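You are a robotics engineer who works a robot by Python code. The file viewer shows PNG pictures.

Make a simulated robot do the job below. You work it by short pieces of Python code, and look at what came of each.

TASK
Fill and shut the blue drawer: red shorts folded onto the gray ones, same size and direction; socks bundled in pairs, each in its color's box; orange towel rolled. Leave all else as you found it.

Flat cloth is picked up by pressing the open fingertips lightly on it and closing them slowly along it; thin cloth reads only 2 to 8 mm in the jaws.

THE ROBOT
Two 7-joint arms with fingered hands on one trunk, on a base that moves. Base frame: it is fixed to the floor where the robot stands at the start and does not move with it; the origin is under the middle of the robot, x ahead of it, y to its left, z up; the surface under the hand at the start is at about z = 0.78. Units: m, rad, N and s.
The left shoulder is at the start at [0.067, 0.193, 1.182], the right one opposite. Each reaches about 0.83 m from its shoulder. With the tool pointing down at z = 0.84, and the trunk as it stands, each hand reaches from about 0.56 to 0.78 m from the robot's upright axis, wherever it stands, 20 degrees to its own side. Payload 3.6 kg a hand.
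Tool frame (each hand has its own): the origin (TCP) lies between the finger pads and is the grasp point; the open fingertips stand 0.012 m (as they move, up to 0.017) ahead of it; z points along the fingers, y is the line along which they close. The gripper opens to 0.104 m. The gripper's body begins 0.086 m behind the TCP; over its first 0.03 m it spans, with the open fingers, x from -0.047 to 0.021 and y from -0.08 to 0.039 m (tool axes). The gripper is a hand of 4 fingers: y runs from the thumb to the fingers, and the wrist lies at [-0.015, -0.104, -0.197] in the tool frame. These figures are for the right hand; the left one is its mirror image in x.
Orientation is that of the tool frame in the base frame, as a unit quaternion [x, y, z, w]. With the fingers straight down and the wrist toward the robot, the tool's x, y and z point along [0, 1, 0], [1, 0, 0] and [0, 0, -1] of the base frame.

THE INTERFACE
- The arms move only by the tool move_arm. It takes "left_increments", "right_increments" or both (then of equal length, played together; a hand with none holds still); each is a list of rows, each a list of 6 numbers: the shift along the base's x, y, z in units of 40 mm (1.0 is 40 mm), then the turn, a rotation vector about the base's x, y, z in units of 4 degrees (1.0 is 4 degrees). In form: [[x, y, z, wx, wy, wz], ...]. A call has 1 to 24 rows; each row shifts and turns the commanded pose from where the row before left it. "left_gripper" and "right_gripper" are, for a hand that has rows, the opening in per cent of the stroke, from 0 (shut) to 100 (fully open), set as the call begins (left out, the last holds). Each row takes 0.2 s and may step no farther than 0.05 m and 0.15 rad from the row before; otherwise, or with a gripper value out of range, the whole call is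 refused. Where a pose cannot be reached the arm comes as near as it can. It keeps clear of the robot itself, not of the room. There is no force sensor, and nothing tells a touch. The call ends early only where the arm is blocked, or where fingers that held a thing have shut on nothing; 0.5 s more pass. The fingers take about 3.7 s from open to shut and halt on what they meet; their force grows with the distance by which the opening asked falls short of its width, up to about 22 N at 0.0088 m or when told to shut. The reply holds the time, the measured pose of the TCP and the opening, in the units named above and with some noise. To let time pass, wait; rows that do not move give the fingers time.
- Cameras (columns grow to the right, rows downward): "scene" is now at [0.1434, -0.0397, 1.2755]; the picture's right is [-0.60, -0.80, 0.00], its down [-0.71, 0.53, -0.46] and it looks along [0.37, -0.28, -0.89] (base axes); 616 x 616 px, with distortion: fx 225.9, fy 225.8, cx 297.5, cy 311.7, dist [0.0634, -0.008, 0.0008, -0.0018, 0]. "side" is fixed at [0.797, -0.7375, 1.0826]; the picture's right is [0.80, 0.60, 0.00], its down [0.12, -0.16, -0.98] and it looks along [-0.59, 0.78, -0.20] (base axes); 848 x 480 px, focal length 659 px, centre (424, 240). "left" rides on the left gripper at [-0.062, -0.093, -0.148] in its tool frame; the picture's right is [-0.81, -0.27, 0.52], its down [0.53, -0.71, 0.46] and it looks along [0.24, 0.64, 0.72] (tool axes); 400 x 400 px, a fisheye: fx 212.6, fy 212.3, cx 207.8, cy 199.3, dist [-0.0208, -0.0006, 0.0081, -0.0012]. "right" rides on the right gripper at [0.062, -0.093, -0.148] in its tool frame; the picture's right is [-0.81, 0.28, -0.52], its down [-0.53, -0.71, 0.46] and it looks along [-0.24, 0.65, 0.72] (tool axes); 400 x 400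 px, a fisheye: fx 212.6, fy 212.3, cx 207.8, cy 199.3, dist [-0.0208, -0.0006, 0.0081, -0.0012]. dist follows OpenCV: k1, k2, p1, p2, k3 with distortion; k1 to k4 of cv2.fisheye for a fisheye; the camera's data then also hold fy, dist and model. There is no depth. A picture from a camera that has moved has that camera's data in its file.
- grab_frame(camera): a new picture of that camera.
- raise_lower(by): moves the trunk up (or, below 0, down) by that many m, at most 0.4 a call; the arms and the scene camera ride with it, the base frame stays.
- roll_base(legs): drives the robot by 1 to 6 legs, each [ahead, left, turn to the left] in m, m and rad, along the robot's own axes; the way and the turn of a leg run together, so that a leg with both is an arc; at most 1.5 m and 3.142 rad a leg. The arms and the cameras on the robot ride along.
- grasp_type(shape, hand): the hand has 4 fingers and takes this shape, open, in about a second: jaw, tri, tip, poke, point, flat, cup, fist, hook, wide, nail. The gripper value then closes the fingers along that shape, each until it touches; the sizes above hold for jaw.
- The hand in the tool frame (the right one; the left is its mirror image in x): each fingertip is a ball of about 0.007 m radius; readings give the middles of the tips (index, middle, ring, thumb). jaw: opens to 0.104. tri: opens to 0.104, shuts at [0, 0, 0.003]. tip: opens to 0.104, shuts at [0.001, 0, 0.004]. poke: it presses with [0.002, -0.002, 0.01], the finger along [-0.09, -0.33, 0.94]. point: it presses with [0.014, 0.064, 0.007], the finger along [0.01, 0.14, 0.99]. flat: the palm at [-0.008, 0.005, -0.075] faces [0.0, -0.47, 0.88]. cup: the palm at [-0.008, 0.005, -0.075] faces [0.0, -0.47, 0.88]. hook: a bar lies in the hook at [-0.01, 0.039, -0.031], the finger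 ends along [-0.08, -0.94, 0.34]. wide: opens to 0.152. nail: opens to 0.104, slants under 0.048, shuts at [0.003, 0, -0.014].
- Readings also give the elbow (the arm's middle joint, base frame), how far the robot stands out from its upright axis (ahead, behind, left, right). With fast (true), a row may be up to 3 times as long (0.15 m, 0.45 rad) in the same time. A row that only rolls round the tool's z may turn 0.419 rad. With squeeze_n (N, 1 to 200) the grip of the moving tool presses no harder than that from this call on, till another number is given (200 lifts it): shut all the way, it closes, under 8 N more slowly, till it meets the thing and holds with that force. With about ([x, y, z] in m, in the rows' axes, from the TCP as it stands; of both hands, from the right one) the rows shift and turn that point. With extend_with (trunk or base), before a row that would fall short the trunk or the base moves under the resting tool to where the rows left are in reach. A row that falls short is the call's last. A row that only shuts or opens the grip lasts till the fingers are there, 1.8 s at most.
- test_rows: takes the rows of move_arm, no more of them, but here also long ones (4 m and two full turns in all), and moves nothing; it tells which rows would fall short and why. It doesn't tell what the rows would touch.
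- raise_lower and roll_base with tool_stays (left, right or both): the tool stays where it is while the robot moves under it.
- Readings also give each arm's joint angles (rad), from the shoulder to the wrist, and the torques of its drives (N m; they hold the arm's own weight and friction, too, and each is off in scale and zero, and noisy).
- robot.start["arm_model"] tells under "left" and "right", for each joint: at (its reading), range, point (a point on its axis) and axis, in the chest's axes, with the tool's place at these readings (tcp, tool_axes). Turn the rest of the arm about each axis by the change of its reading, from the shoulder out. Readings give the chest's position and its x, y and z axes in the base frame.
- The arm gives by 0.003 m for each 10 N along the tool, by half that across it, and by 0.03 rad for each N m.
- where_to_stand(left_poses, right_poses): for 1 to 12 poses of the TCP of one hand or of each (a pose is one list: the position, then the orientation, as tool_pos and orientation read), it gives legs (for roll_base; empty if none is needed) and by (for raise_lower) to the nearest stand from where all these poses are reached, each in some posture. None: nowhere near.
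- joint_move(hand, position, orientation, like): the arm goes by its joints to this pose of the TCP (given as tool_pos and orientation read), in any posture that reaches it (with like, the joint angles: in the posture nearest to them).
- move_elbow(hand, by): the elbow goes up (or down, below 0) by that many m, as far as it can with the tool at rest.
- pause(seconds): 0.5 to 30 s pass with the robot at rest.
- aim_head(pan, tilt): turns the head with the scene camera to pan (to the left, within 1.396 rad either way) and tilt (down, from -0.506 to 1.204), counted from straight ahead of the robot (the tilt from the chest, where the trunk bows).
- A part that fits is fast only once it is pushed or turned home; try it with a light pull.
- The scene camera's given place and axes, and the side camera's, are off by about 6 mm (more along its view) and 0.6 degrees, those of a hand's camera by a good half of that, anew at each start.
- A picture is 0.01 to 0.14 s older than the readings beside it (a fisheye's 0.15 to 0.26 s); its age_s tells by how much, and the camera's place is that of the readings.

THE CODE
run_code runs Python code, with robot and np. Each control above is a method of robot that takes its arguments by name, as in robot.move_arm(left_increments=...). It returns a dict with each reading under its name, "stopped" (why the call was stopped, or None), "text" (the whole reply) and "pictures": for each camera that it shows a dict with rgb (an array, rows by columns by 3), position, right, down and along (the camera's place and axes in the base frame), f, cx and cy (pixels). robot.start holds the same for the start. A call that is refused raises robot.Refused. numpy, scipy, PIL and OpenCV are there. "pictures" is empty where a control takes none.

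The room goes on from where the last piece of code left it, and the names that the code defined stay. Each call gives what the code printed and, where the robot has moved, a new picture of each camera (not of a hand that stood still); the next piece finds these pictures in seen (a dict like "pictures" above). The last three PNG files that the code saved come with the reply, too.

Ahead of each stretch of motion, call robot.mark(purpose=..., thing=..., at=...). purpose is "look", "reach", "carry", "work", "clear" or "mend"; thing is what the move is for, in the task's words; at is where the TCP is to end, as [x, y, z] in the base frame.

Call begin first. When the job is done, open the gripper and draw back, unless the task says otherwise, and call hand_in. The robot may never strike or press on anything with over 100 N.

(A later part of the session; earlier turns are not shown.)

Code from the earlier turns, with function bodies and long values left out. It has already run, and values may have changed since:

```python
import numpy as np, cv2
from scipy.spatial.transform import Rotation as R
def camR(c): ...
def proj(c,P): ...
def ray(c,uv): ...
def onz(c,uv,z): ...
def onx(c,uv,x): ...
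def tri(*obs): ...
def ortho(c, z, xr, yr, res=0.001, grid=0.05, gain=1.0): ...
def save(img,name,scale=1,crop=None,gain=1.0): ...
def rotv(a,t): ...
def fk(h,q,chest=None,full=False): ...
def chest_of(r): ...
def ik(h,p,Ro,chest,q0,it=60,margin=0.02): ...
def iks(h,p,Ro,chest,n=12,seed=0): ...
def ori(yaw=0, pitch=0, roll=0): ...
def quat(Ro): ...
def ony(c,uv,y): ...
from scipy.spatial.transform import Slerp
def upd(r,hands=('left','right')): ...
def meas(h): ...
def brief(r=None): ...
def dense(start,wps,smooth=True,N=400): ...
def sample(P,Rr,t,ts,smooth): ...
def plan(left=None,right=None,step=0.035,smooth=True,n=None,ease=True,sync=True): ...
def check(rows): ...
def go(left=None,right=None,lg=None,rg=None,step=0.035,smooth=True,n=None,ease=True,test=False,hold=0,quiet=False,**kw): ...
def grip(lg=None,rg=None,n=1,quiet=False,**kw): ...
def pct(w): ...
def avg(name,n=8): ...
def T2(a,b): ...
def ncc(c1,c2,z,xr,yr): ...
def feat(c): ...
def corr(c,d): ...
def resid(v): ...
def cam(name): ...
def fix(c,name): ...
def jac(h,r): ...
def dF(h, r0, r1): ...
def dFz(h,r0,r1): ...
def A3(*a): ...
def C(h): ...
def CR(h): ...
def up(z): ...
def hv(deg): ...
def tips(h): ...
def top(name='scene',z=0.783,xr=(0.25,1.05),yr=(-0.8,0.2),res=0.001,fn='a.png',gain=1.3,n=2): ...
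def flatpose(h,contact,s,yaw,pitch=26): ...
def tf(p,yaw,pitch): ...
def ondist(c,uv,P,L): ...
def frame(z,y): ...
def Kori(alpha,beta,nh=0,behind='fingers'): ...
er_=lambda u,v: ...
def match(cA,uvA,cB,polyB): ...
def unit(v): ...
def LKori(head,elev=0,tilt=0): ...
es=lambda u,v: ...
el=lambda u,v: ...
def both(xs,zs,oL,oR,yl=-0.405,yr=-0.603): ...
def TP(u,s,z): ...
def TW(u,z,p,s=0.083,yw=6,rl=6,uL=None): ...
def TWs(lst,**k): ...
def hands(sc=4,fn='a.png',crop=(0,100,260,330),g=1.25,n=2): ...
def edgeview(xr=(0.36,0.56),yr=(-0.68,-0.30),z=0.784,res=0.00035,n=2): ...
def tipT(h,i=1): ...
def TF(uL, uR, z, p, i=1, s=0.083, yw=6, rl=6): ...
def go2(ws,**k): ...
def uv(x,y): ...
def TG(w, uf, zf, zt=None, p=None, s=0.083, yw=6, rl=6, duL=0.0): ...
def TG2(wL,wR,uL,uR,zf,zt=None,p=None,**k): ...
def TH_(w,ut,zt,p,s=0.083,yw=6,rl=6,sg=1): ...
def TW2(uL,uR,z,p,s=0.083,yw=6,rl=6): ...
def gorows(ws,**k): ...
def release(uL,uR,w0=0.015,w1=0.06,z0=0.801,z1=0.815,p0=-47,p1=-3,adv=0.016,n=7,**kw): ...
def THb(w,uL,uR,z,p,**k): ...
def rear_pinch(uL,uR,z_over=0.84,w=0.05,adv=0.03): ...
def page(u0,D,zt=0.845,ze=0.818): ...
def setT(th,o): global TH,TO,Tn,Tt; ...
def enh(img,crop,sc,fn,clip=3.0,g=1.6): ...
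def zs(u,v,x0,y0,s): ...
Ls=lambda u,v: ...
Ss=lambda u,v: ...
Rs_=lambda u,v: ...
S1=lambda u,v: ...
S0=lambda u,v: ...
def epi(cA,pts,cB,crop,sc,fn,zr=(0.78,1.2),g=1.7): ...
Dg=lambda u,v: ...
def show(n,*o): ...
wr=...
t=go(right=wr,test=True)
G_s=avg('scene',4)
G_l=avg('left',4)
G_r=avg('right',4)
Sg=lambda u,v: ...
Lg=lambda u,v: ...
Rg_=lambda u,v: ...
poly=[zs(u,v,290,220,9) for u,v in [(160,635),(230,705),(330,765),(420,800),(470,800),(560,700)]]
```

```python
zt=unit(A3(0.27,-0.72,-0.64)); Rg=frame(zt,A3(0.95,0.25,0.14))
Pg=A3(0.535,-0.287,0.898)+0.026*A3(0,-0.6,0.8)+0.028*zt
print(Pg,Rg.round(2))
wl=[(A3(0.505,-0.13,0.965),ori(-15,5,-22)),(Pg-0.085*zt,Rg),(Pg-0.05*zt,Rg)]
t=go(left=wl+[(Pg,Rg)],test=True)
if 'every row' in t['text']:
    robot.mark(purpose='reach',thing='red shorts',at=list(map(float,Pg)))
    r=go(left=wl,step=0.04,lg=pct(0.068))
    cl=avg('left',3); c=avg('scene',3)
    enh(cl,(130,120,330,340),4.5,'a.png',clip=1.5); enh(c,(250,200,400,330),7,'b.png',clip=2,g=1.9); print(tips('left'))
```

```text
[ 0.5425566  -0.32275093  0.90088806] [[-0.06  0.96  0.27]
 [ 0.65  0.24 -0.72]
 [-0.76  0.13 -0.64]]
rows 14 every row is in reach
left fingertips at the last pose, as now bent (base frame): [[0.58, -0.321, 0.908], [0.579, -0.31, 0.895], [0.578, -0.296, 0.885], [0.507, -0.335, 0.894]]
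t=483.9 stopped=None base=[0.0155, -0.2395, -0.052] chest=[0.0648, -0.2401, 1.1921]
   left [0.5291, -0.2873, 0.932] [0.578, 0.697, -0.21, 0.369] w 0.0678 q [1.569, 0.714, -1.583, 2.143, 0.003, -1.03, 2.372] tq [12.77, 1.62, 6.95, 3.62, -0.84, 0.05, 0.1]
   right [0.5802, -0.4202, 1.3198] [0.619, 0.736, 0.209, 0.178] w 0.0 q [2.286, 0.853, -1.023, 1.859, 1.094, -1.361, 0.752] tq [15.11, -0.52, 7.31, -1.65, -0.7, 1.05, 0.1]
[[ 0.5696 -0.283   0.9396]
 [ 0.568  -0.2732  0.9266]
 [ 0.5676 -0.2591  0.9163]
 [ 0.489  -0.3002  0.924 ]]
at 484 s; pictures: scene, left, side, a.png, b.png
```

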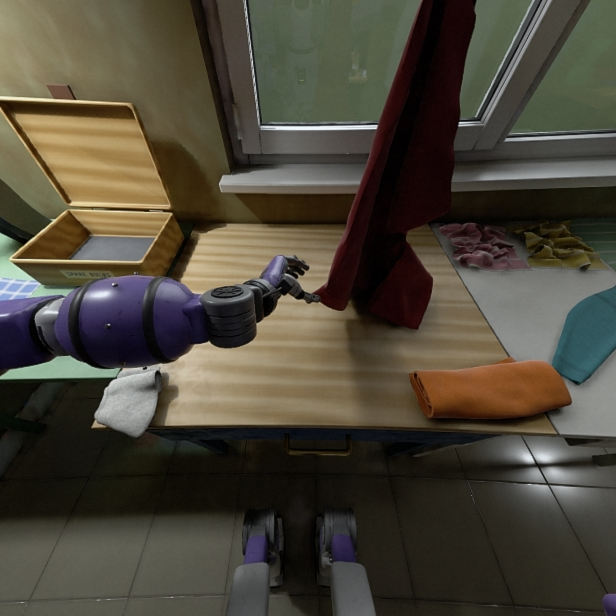

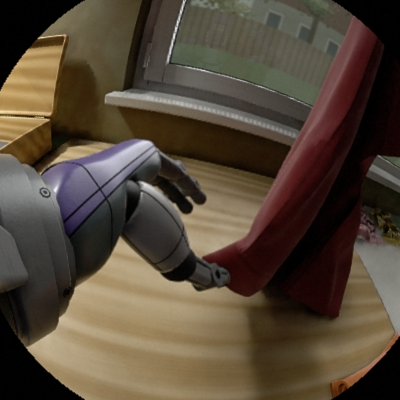

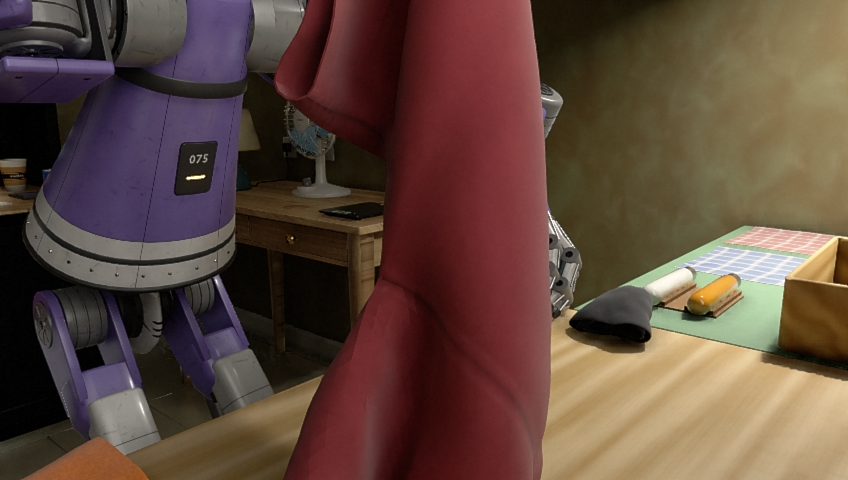

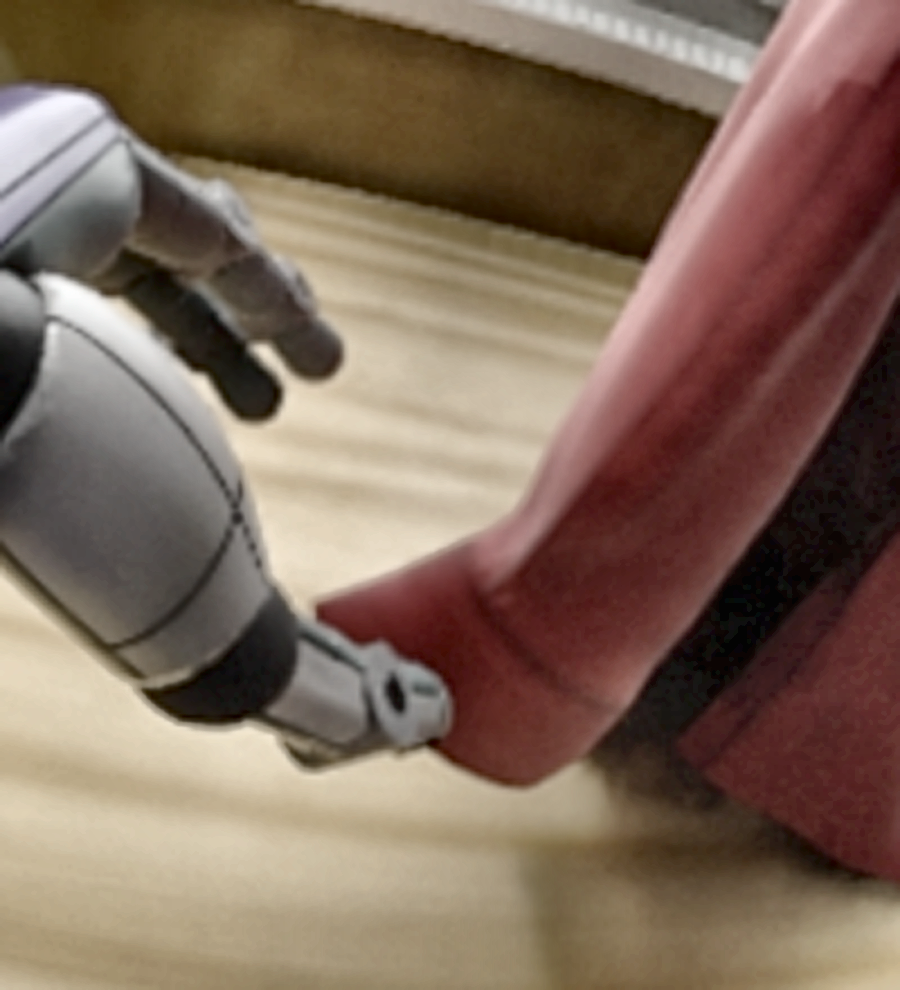

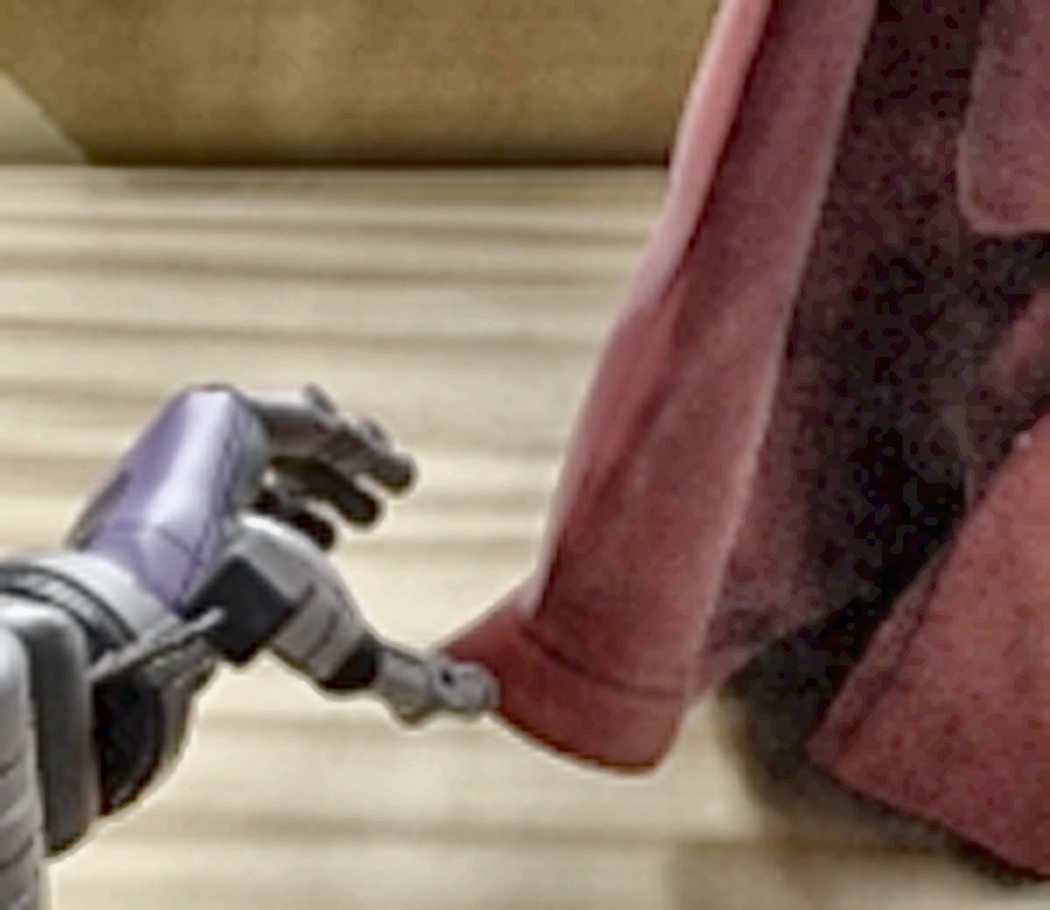

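```python
print(tri((cl,zs(316,606,130,120,4.5)),(G_l,zs(712,418,130,0,5.5)),(G_s,zs(160,635,290,220,9))))
r=go(left=[(Pg+A3(-0.002,0,0),Rg)],step=0.018,quiet=True)
cl=avg('left',1); enh(cl,(130,120,330,340),4,'a.png',clip=1.5)
r=grip(lg=0,squeeze_n=14,quiet=True); r=grip(lg=0,quiet=True); print(r['left_width'],tips('left'))
cl=avg('left',3); enh(cl,(130,120,330,340),4,'b.png',clip=1.5)
```

```text
(array([ 0.5356, -0.2887,  0.8976]), [0.0043, 0.0015, 0.0044])
0.0 [[ 0.5462 -0.3277  0.9029]
 [ 0.5428 -0.3197  0.8895]
 [ 0.5395 -0.3036  0.8797]
 [ 0.5325 -0.3271  0.8963]]
at 490 s; pictures: scene, left, side, a.png, b.png
```

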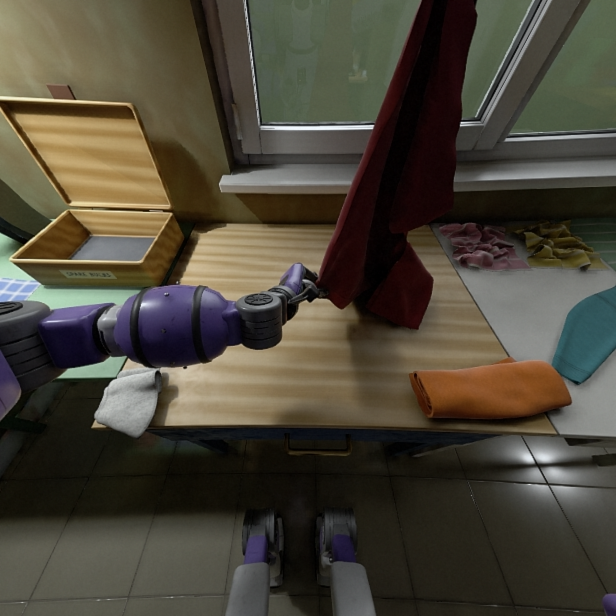

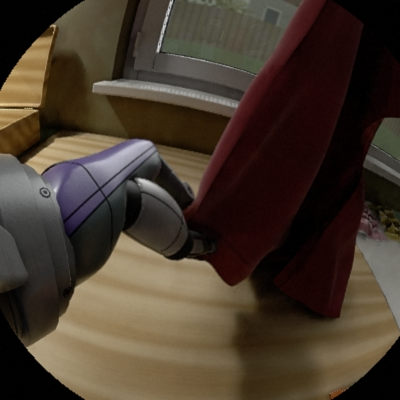

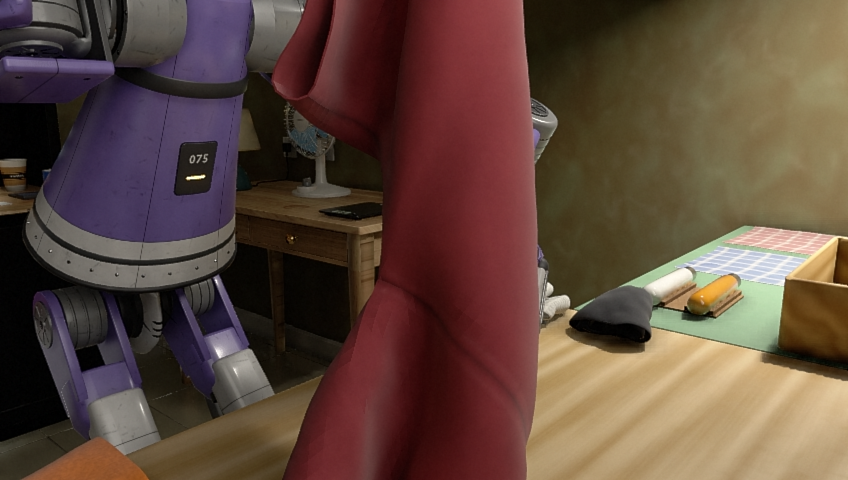

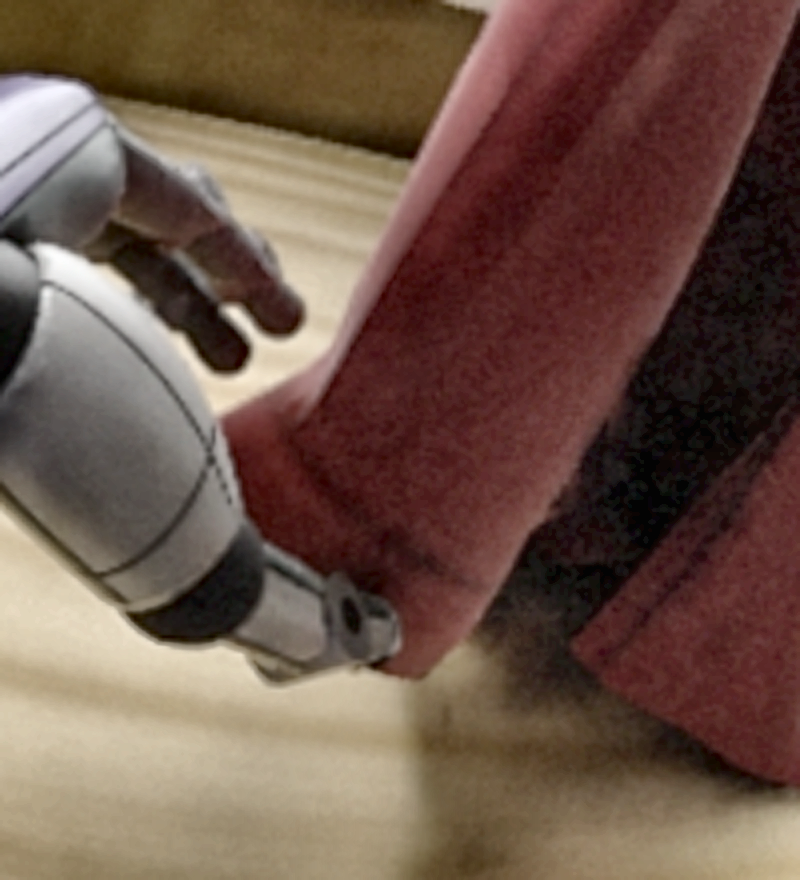

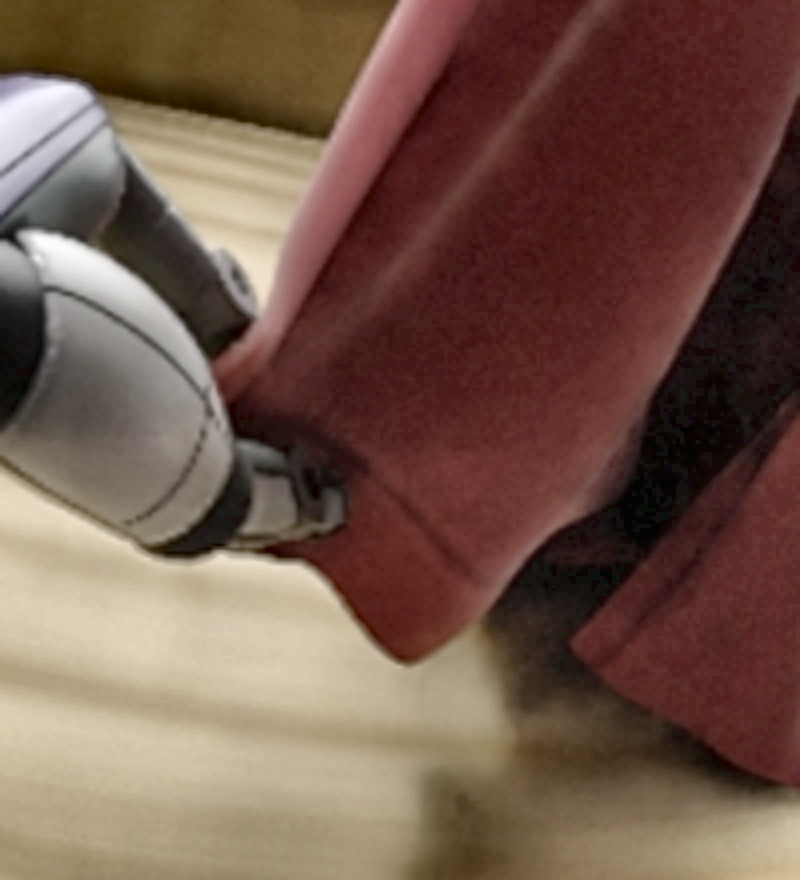

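```python
PR0=C('right'); PL0=C('left'); print(np.linalg.norm(PR0-PL0))
PR1=A3(0.60,-0.55,1.39); PL1=A3(0.445,-0.162,1.385)
d0=unit(PL0-PR0); d1=unit(PL1-PR1); om=np.arccos(d0@d1)
sl=Slerp([0,1],R.from_matrix([CR('left'),ori(20,32,-5)])); sr=Slerp([0,1],R.from_matrix([CR('right'),ori(22,35,5)]))
wl=[];wr=[]
for f in (0.25,0.5,0.75,1.0):
    pr=PR0+(PR1-PR0)*f; d=(np.sin((1-f)*om)*d0+np.sin(f*om)*d1)/np.sin(om)
    wl.append((pr+d*0.412,sl(f).as_matrix())); wr.append((pr,sr(f).as_matrix())); print(wl[-1][0])
t=go(left=wl,right=wr,test=True)
if 'every row' in t['text']:
    robot.mark(purpose='work',thing='red shorts',at=list(map(float,wl[-1][0])))
    r=go(left=wl,right=wr,step=0.03)
    c=avg('scene',1); save(c,'a.png',1.7,gain=1.7)
```

```text
0.43205090215379904
[ 0.50162237 -0.24500859  0.99146606]
[ 0.46976752 -0.18492597  1.09957149]
[ 0.45076094 -0.15690982  1.23497249]
[ 0.44716801 -0.16742703  1.38506994]
rows 16 left hand would fall short: row 6, 7, 8, 9, 10, 15, 16 (row 6: joint 4 at its end (1 is at the shoulder); short by 0.021 m and 0.035 rad; no clear posture reaches the last pose from here; it does with the base -0.1 m ahead and 0.0 to the left; it does with the tool turned by [-0.087, 0.244, -0.017] rad about the base axes; with extend_with the robot looks for a place from which the rows are in reach)
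left fingertips at the last pose, as now bent (base frame): [[0.454, -0.171, 1.384], [0.447, -0.157, 1.38], [0.438, -0.142, 1.383], [0.441, -0.17, 1.376]]
right fingertips at the last pose, as now bent (base frame): [[0.605, -0.543, 1.389], [0.608, -0.558, 1.386], [0.61, -0.575, 1.387], [0.595, -0.55, 1.382]]
at 490 s; pictures: scene, side
```

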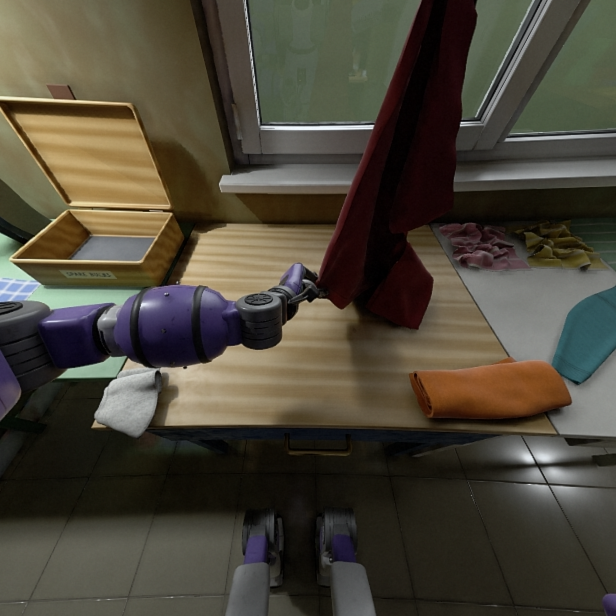

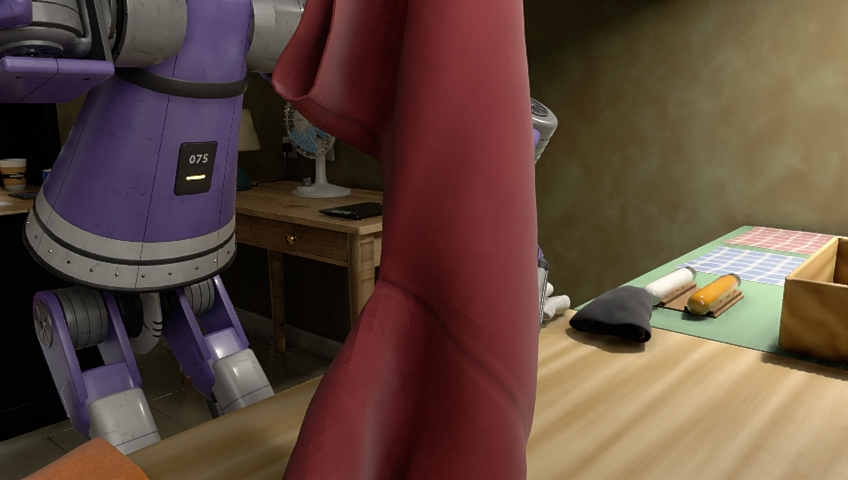

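```python
PR1=A3(0.63,-0.53,1.39); PL1=A3(0.535,-0.128,1.385)
d0=unit(PL0-PR0); d1=unit(PL1-PR1); om=np.arccos(d0@d1)
sl=Slerp([0,1],R.from_matrix([CR('left'),ori(12,26,-5)])); sr=Slerp([0,1],R.from_matrix([CR('right'),ori(14,33,5)]))
wl=[];wr=[]
for f in (0.25,0.5,0.75,1.0):
    pr=PR0+(PR1-PR0)*f; d=(np.sin((1-f)*om)*d0+np.sin(f*om)*d1)/np.sin(om)
    wl.append((pr+d*0.412+A3(0.012*np.sin(np.pi*f),0,0),sl(f).as_matrix())); wr.append((pr,sr(f).as_matrix())); print(wl[-1][0])
t=go(left=wl,right=wr,test=True)
if 'every row' in t['text']:
    robot.mark(purpose='work',thing='red shorts',at=list(map(float,wl[-1][0])))
    r=go(left=wl,right=wr,step=0.03)
    c=avg('scene',1); save(c,'a.png',1.7,gain=1.7)
```

```text
[ 0.53691499 -0.23365874  0.99121845]
[ 0.53334796 -0.16300153  1.09925933]
[ 0.53172853 -0.12582618  1.2347448 ]
[ 0.53525363 -0.12907325  1.38501335]
rows 16 every row is in reach
left fingertips at the last pose, as now bent (base frame): [[0.542, -0.133, 1.384], [0.536, -0.118, 1.38], [0.53, -0.102, 1.383], [0.528, -0.131, 1.377]]
right fingertips at the last pose, as now bent (base frame): [[0.637, -0.524, 1.389], [0.637, -0.539, 1.386], [0.637, -0.556, 1.387], [0.625, -0.529, 1.382]]
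t=494.0 stopped=None base=[0.0156, -0.2395, -0.052] chest=[0.0652, -0.2399, 1.191]
   left [0.5356, -0.1291, 1.3841] [0.605, 0.762, 0.148, 0.176] w 0.0 q [2.721, 0.618, -1.279, 1.74, 1.152, -1.829, 1.237] tq [12.48, -1.48, 5.66, -2.21, -1.31, 0.46, 0.27]
   right [0.6306, -0.5294, 1.3903] [0.6, 0.747, 0.25, 0.143] w 0.0 q [2.363, 0.822, -0.923, 1.281, 1.353, -1.262, 0.223] tq [15.95, -1.41, 5.5, 0.55, -0.31, 1.24, 0.06]
at 494 s; pictures: scene, right, left, side, a.png
```

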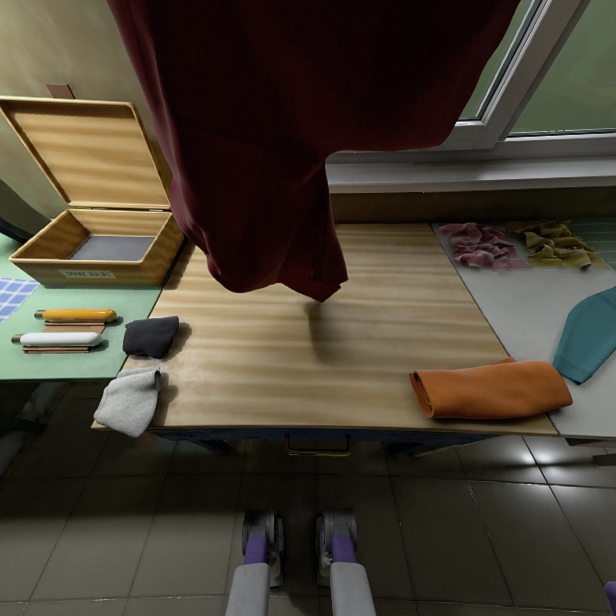

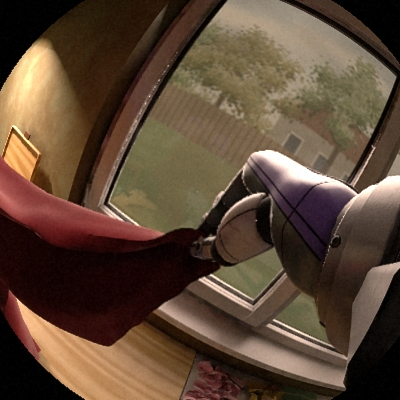

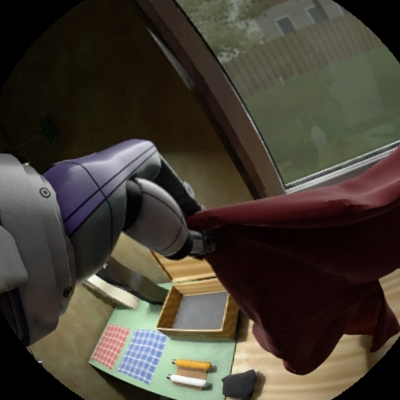

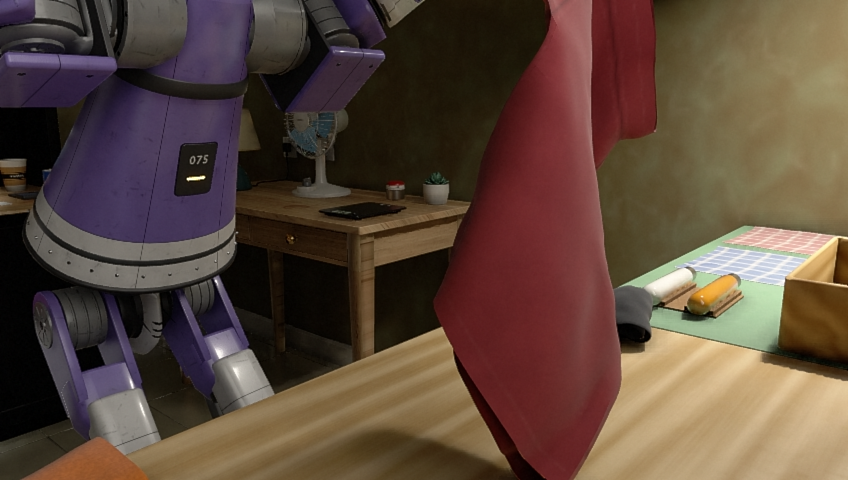

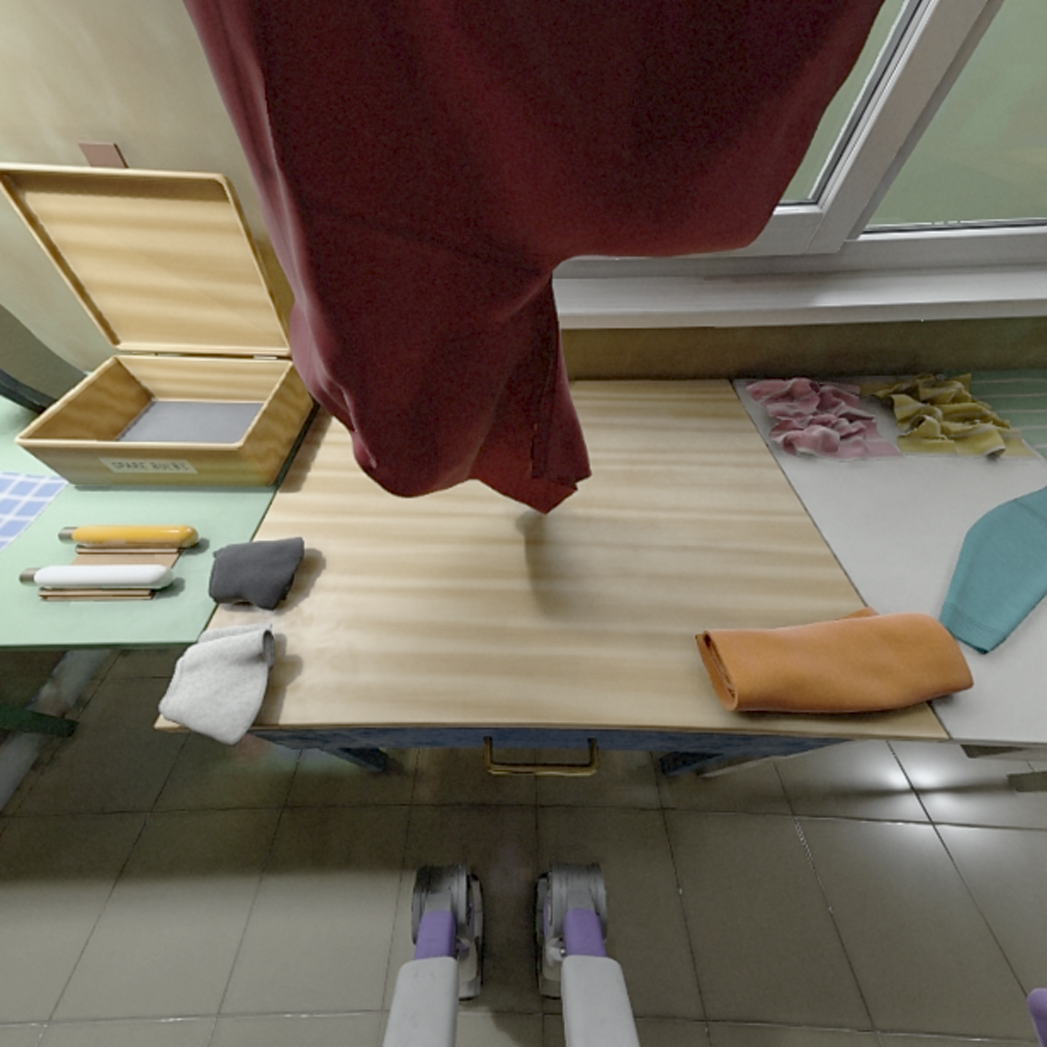

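```python
G_s=avg('scene',6); G_l=avg('left',6); G_r=avg('right',4); G_d=avg('side',2)
enh(G_s,(110,0,470,320),3,'a.png',clip=4,g=2.4); enh(G_l,(180,160,400,400),4.5,'b.png',clip=4,g=2.3); enh(G_r,(0,160,230,380),4.5,'c.png',clip=4,g=2.3)
```

```text
at 498 s; pictures: a.png, b.png, c.png
```

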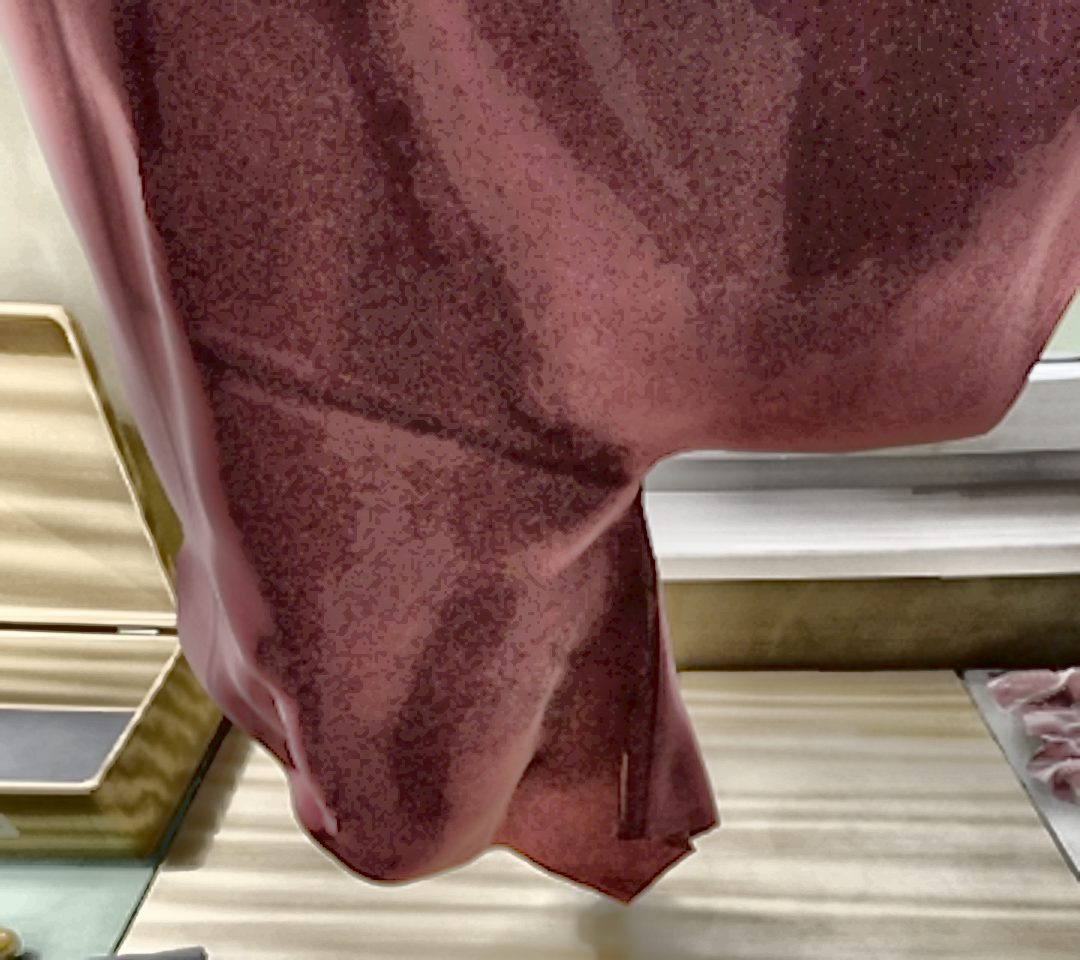

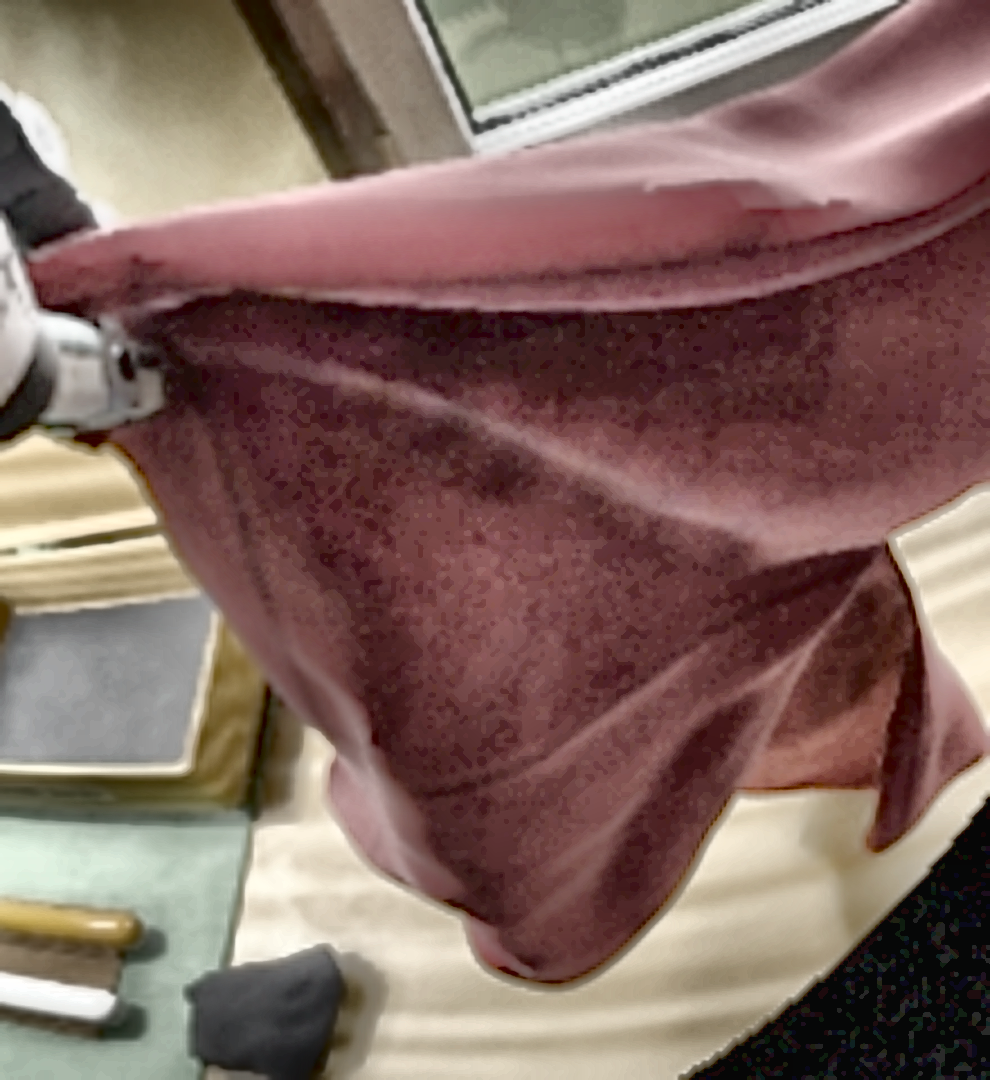

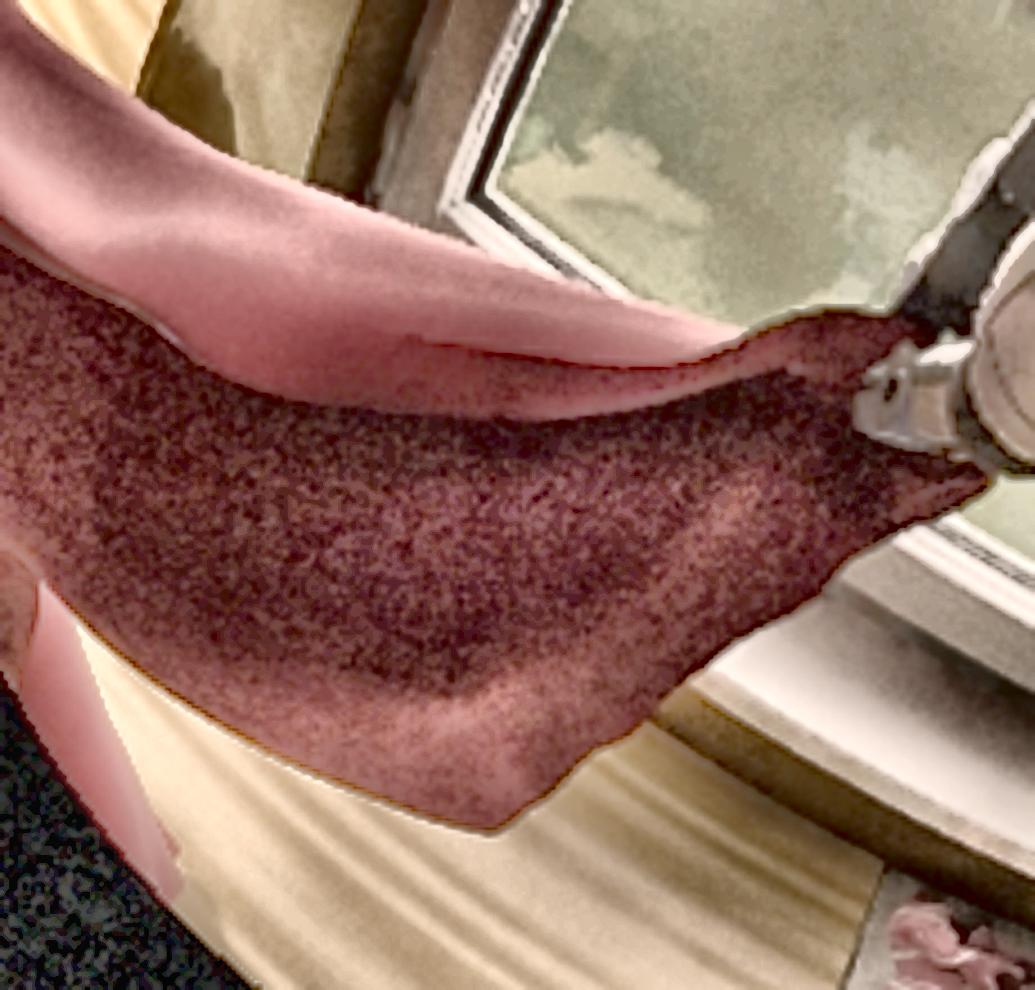

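```python
def pair(pl,pr,pitL,pitR,span=0.412,rl=5,dy=0):
    pl=A3(*pl); pr=A3(*pr); m=(pl+pr)/2; d=unit(pl-pr); pl=m+d*span/2; pr=m-d*span/2
    yw=np.degrees(np.arctan2(d[1],d[0]))-90; tl=np.degrees(np.arcsin(d[2]))
    return [(pl,ori(yw-2+dy,pitL,-rl+tl)),(pr,ori(yw+2+dy,pitR,rl+tl))]
W=[pair((0.50,-0.30,1.39),(0.585,-0.70,1.395),26,33),pair((0.495,-0.29,1.34),(0.595,-0.685,1.355),25,32),pair((0.535,-0.15,1.14),(0.685,-0.53,1.21),18,30),pair((0.72,-0.09,0.955),(0.80,-0.475,1.07),22,32)]
t=go2(W,test=True)
if 'every row' in t['text']:
    robot.mark(purpose='work',thing='red shorts',at=[0.76,-0.28,1.01])
    r=go2(W[:1],step=0.025,quiet=True)
    r=go2(W[1:3],step=0.028,quiet=True)
    c=avg('scene',2); enh(c,(170,100,500,400),3.2,'a.png',clip=2.5,g=2.0)
```

```text
rows 26 left hand would fall short: row 2, 3, 4, 5, 6, 7, 8, 9, 10, 11, 12, 13 (row 2: the arm would meet the robot's body; short by 0.027 m and 0.0 rad; another posture of the arm reaches the last pose; with extend_with the robot looks for a place from which the rows are in reach)
left fingertips at the last pose, as now bent (base frame): [[0.726, -0.094, 0.955], [0.721, -0.08, 0.947], [0.715, -0.064, 0.945], [0.712, -0.092, 0.948]]
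right fingertips at the last pose, as now bent (base frame): [[0.807, -0.471, 1.068], [0.806, -0.486, 1.068], [0.806, -0.502, 1.075], [0.796, -0.478, 1.062]]
at 502 s; pictures: scene, side
```

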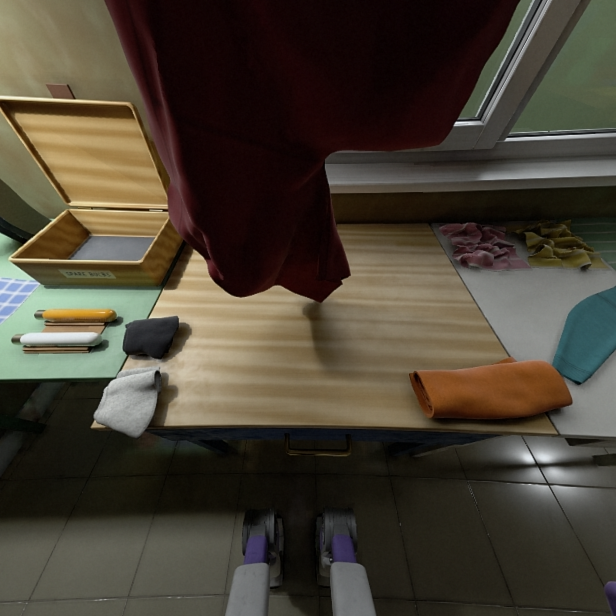

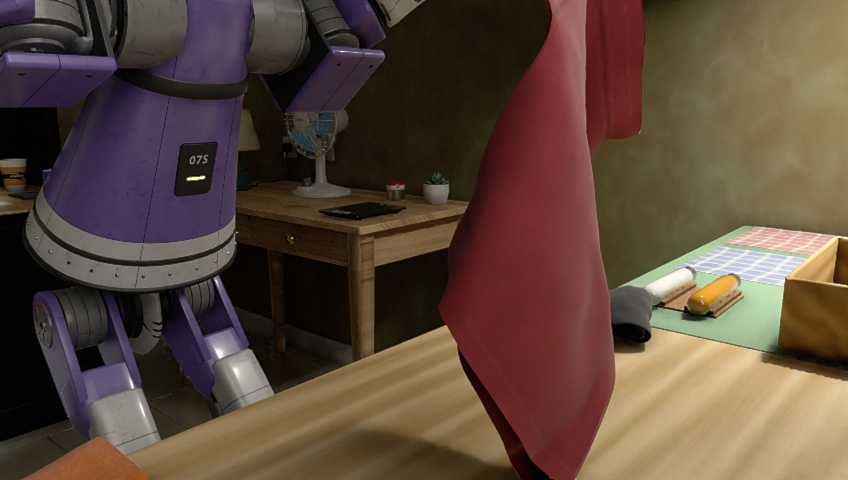

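```python
robot.mark(purpose='carry',thing='red shorts',at=[0.57,-0.48,1.39])
r=robot.roll_base(legs=[[0.0,-0.15,0.0]]); upd(r); brief(r)
W=[pair((0.52,-0.27,1.34),(0.615,-0.67,1.355),24,32),pair((0.535,-0.15,1.14),(0.685,-0.53,1.21),18,30),pair((0.72,-0.10,0.955),(0.795,-0.485,1.07),24,34)]
t=go2(W,test=True)
```

```text
t=503.6 stopped=None base=[0.0065, -0.3882, -0.048] chest=[0.0579, -0.3889, 1.191]
   left [0.5287, -0.278, 1.384] [0.605, 0.762, 0.149, 0.176] w 0.0 q [2.721, 0.618, -1.281, 1.74, 1.148, -1.827, 1.237] tq [11.85, -1.21, 5.89, -2.31, -1.18, 0.46, 0.2]
   right [0.6234, -0.6782, 1.3903] [0.6, 0.746, 0.249, 0.144] w 0.0 q [2.361, 0.824, -0.925, 1.283, 1.353, -1.262, 0.223] tq [16.39, -1.19, 5.25, 0.57, -0.31, 1.11, 0.05]
rows 16 every row is in reach
left fingertips at the last pose, as now bent (base frame): [[0.725, -0.104, 0.955], [0.721, -0.09, 0.947], [0.715, -0.074, 0.945], [0.712, -0.102, 0.949]]
right fingertips at the last pose, as now bent (base frame): [[0.801, -0.482, 1.069], [0.801, -0.498, 1.069], [0.801, -0.513, 1.075], [0.791, -0.489, 1.062]]
at 504 s; pictures: scene, right, left, side
```

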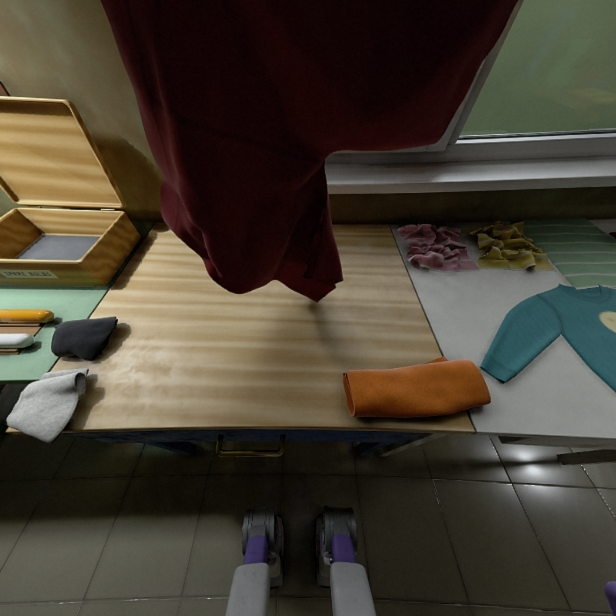

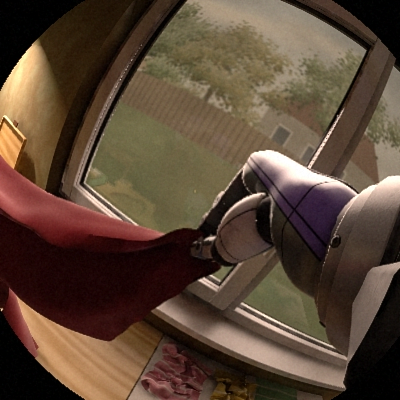

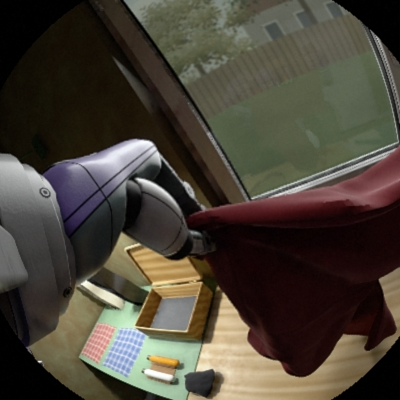

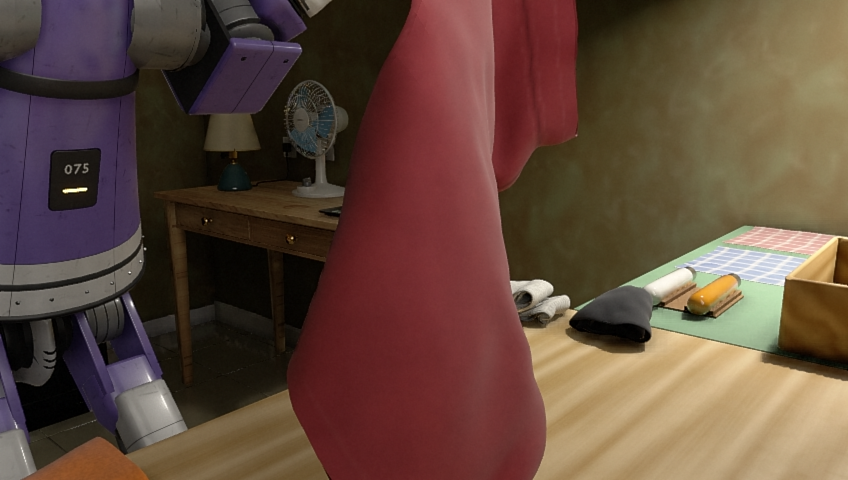

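```python
W[0]=pair((0.53,-0.235,1.32),(0.64,-0.635,1.345),24,32)
robot.mark(purpose='work',thing='red shorts',at=[0.76,-0.29,1.01])
r=go2(W[:2],step=0.028,quiet=True)
c=avg('scene',2); enh(c,(130,100,460,400),3.2,'a.png',clip=2.5,g=2.0)
```

```text
at 507 s; pictures: scene, right, left, side, a.png
```

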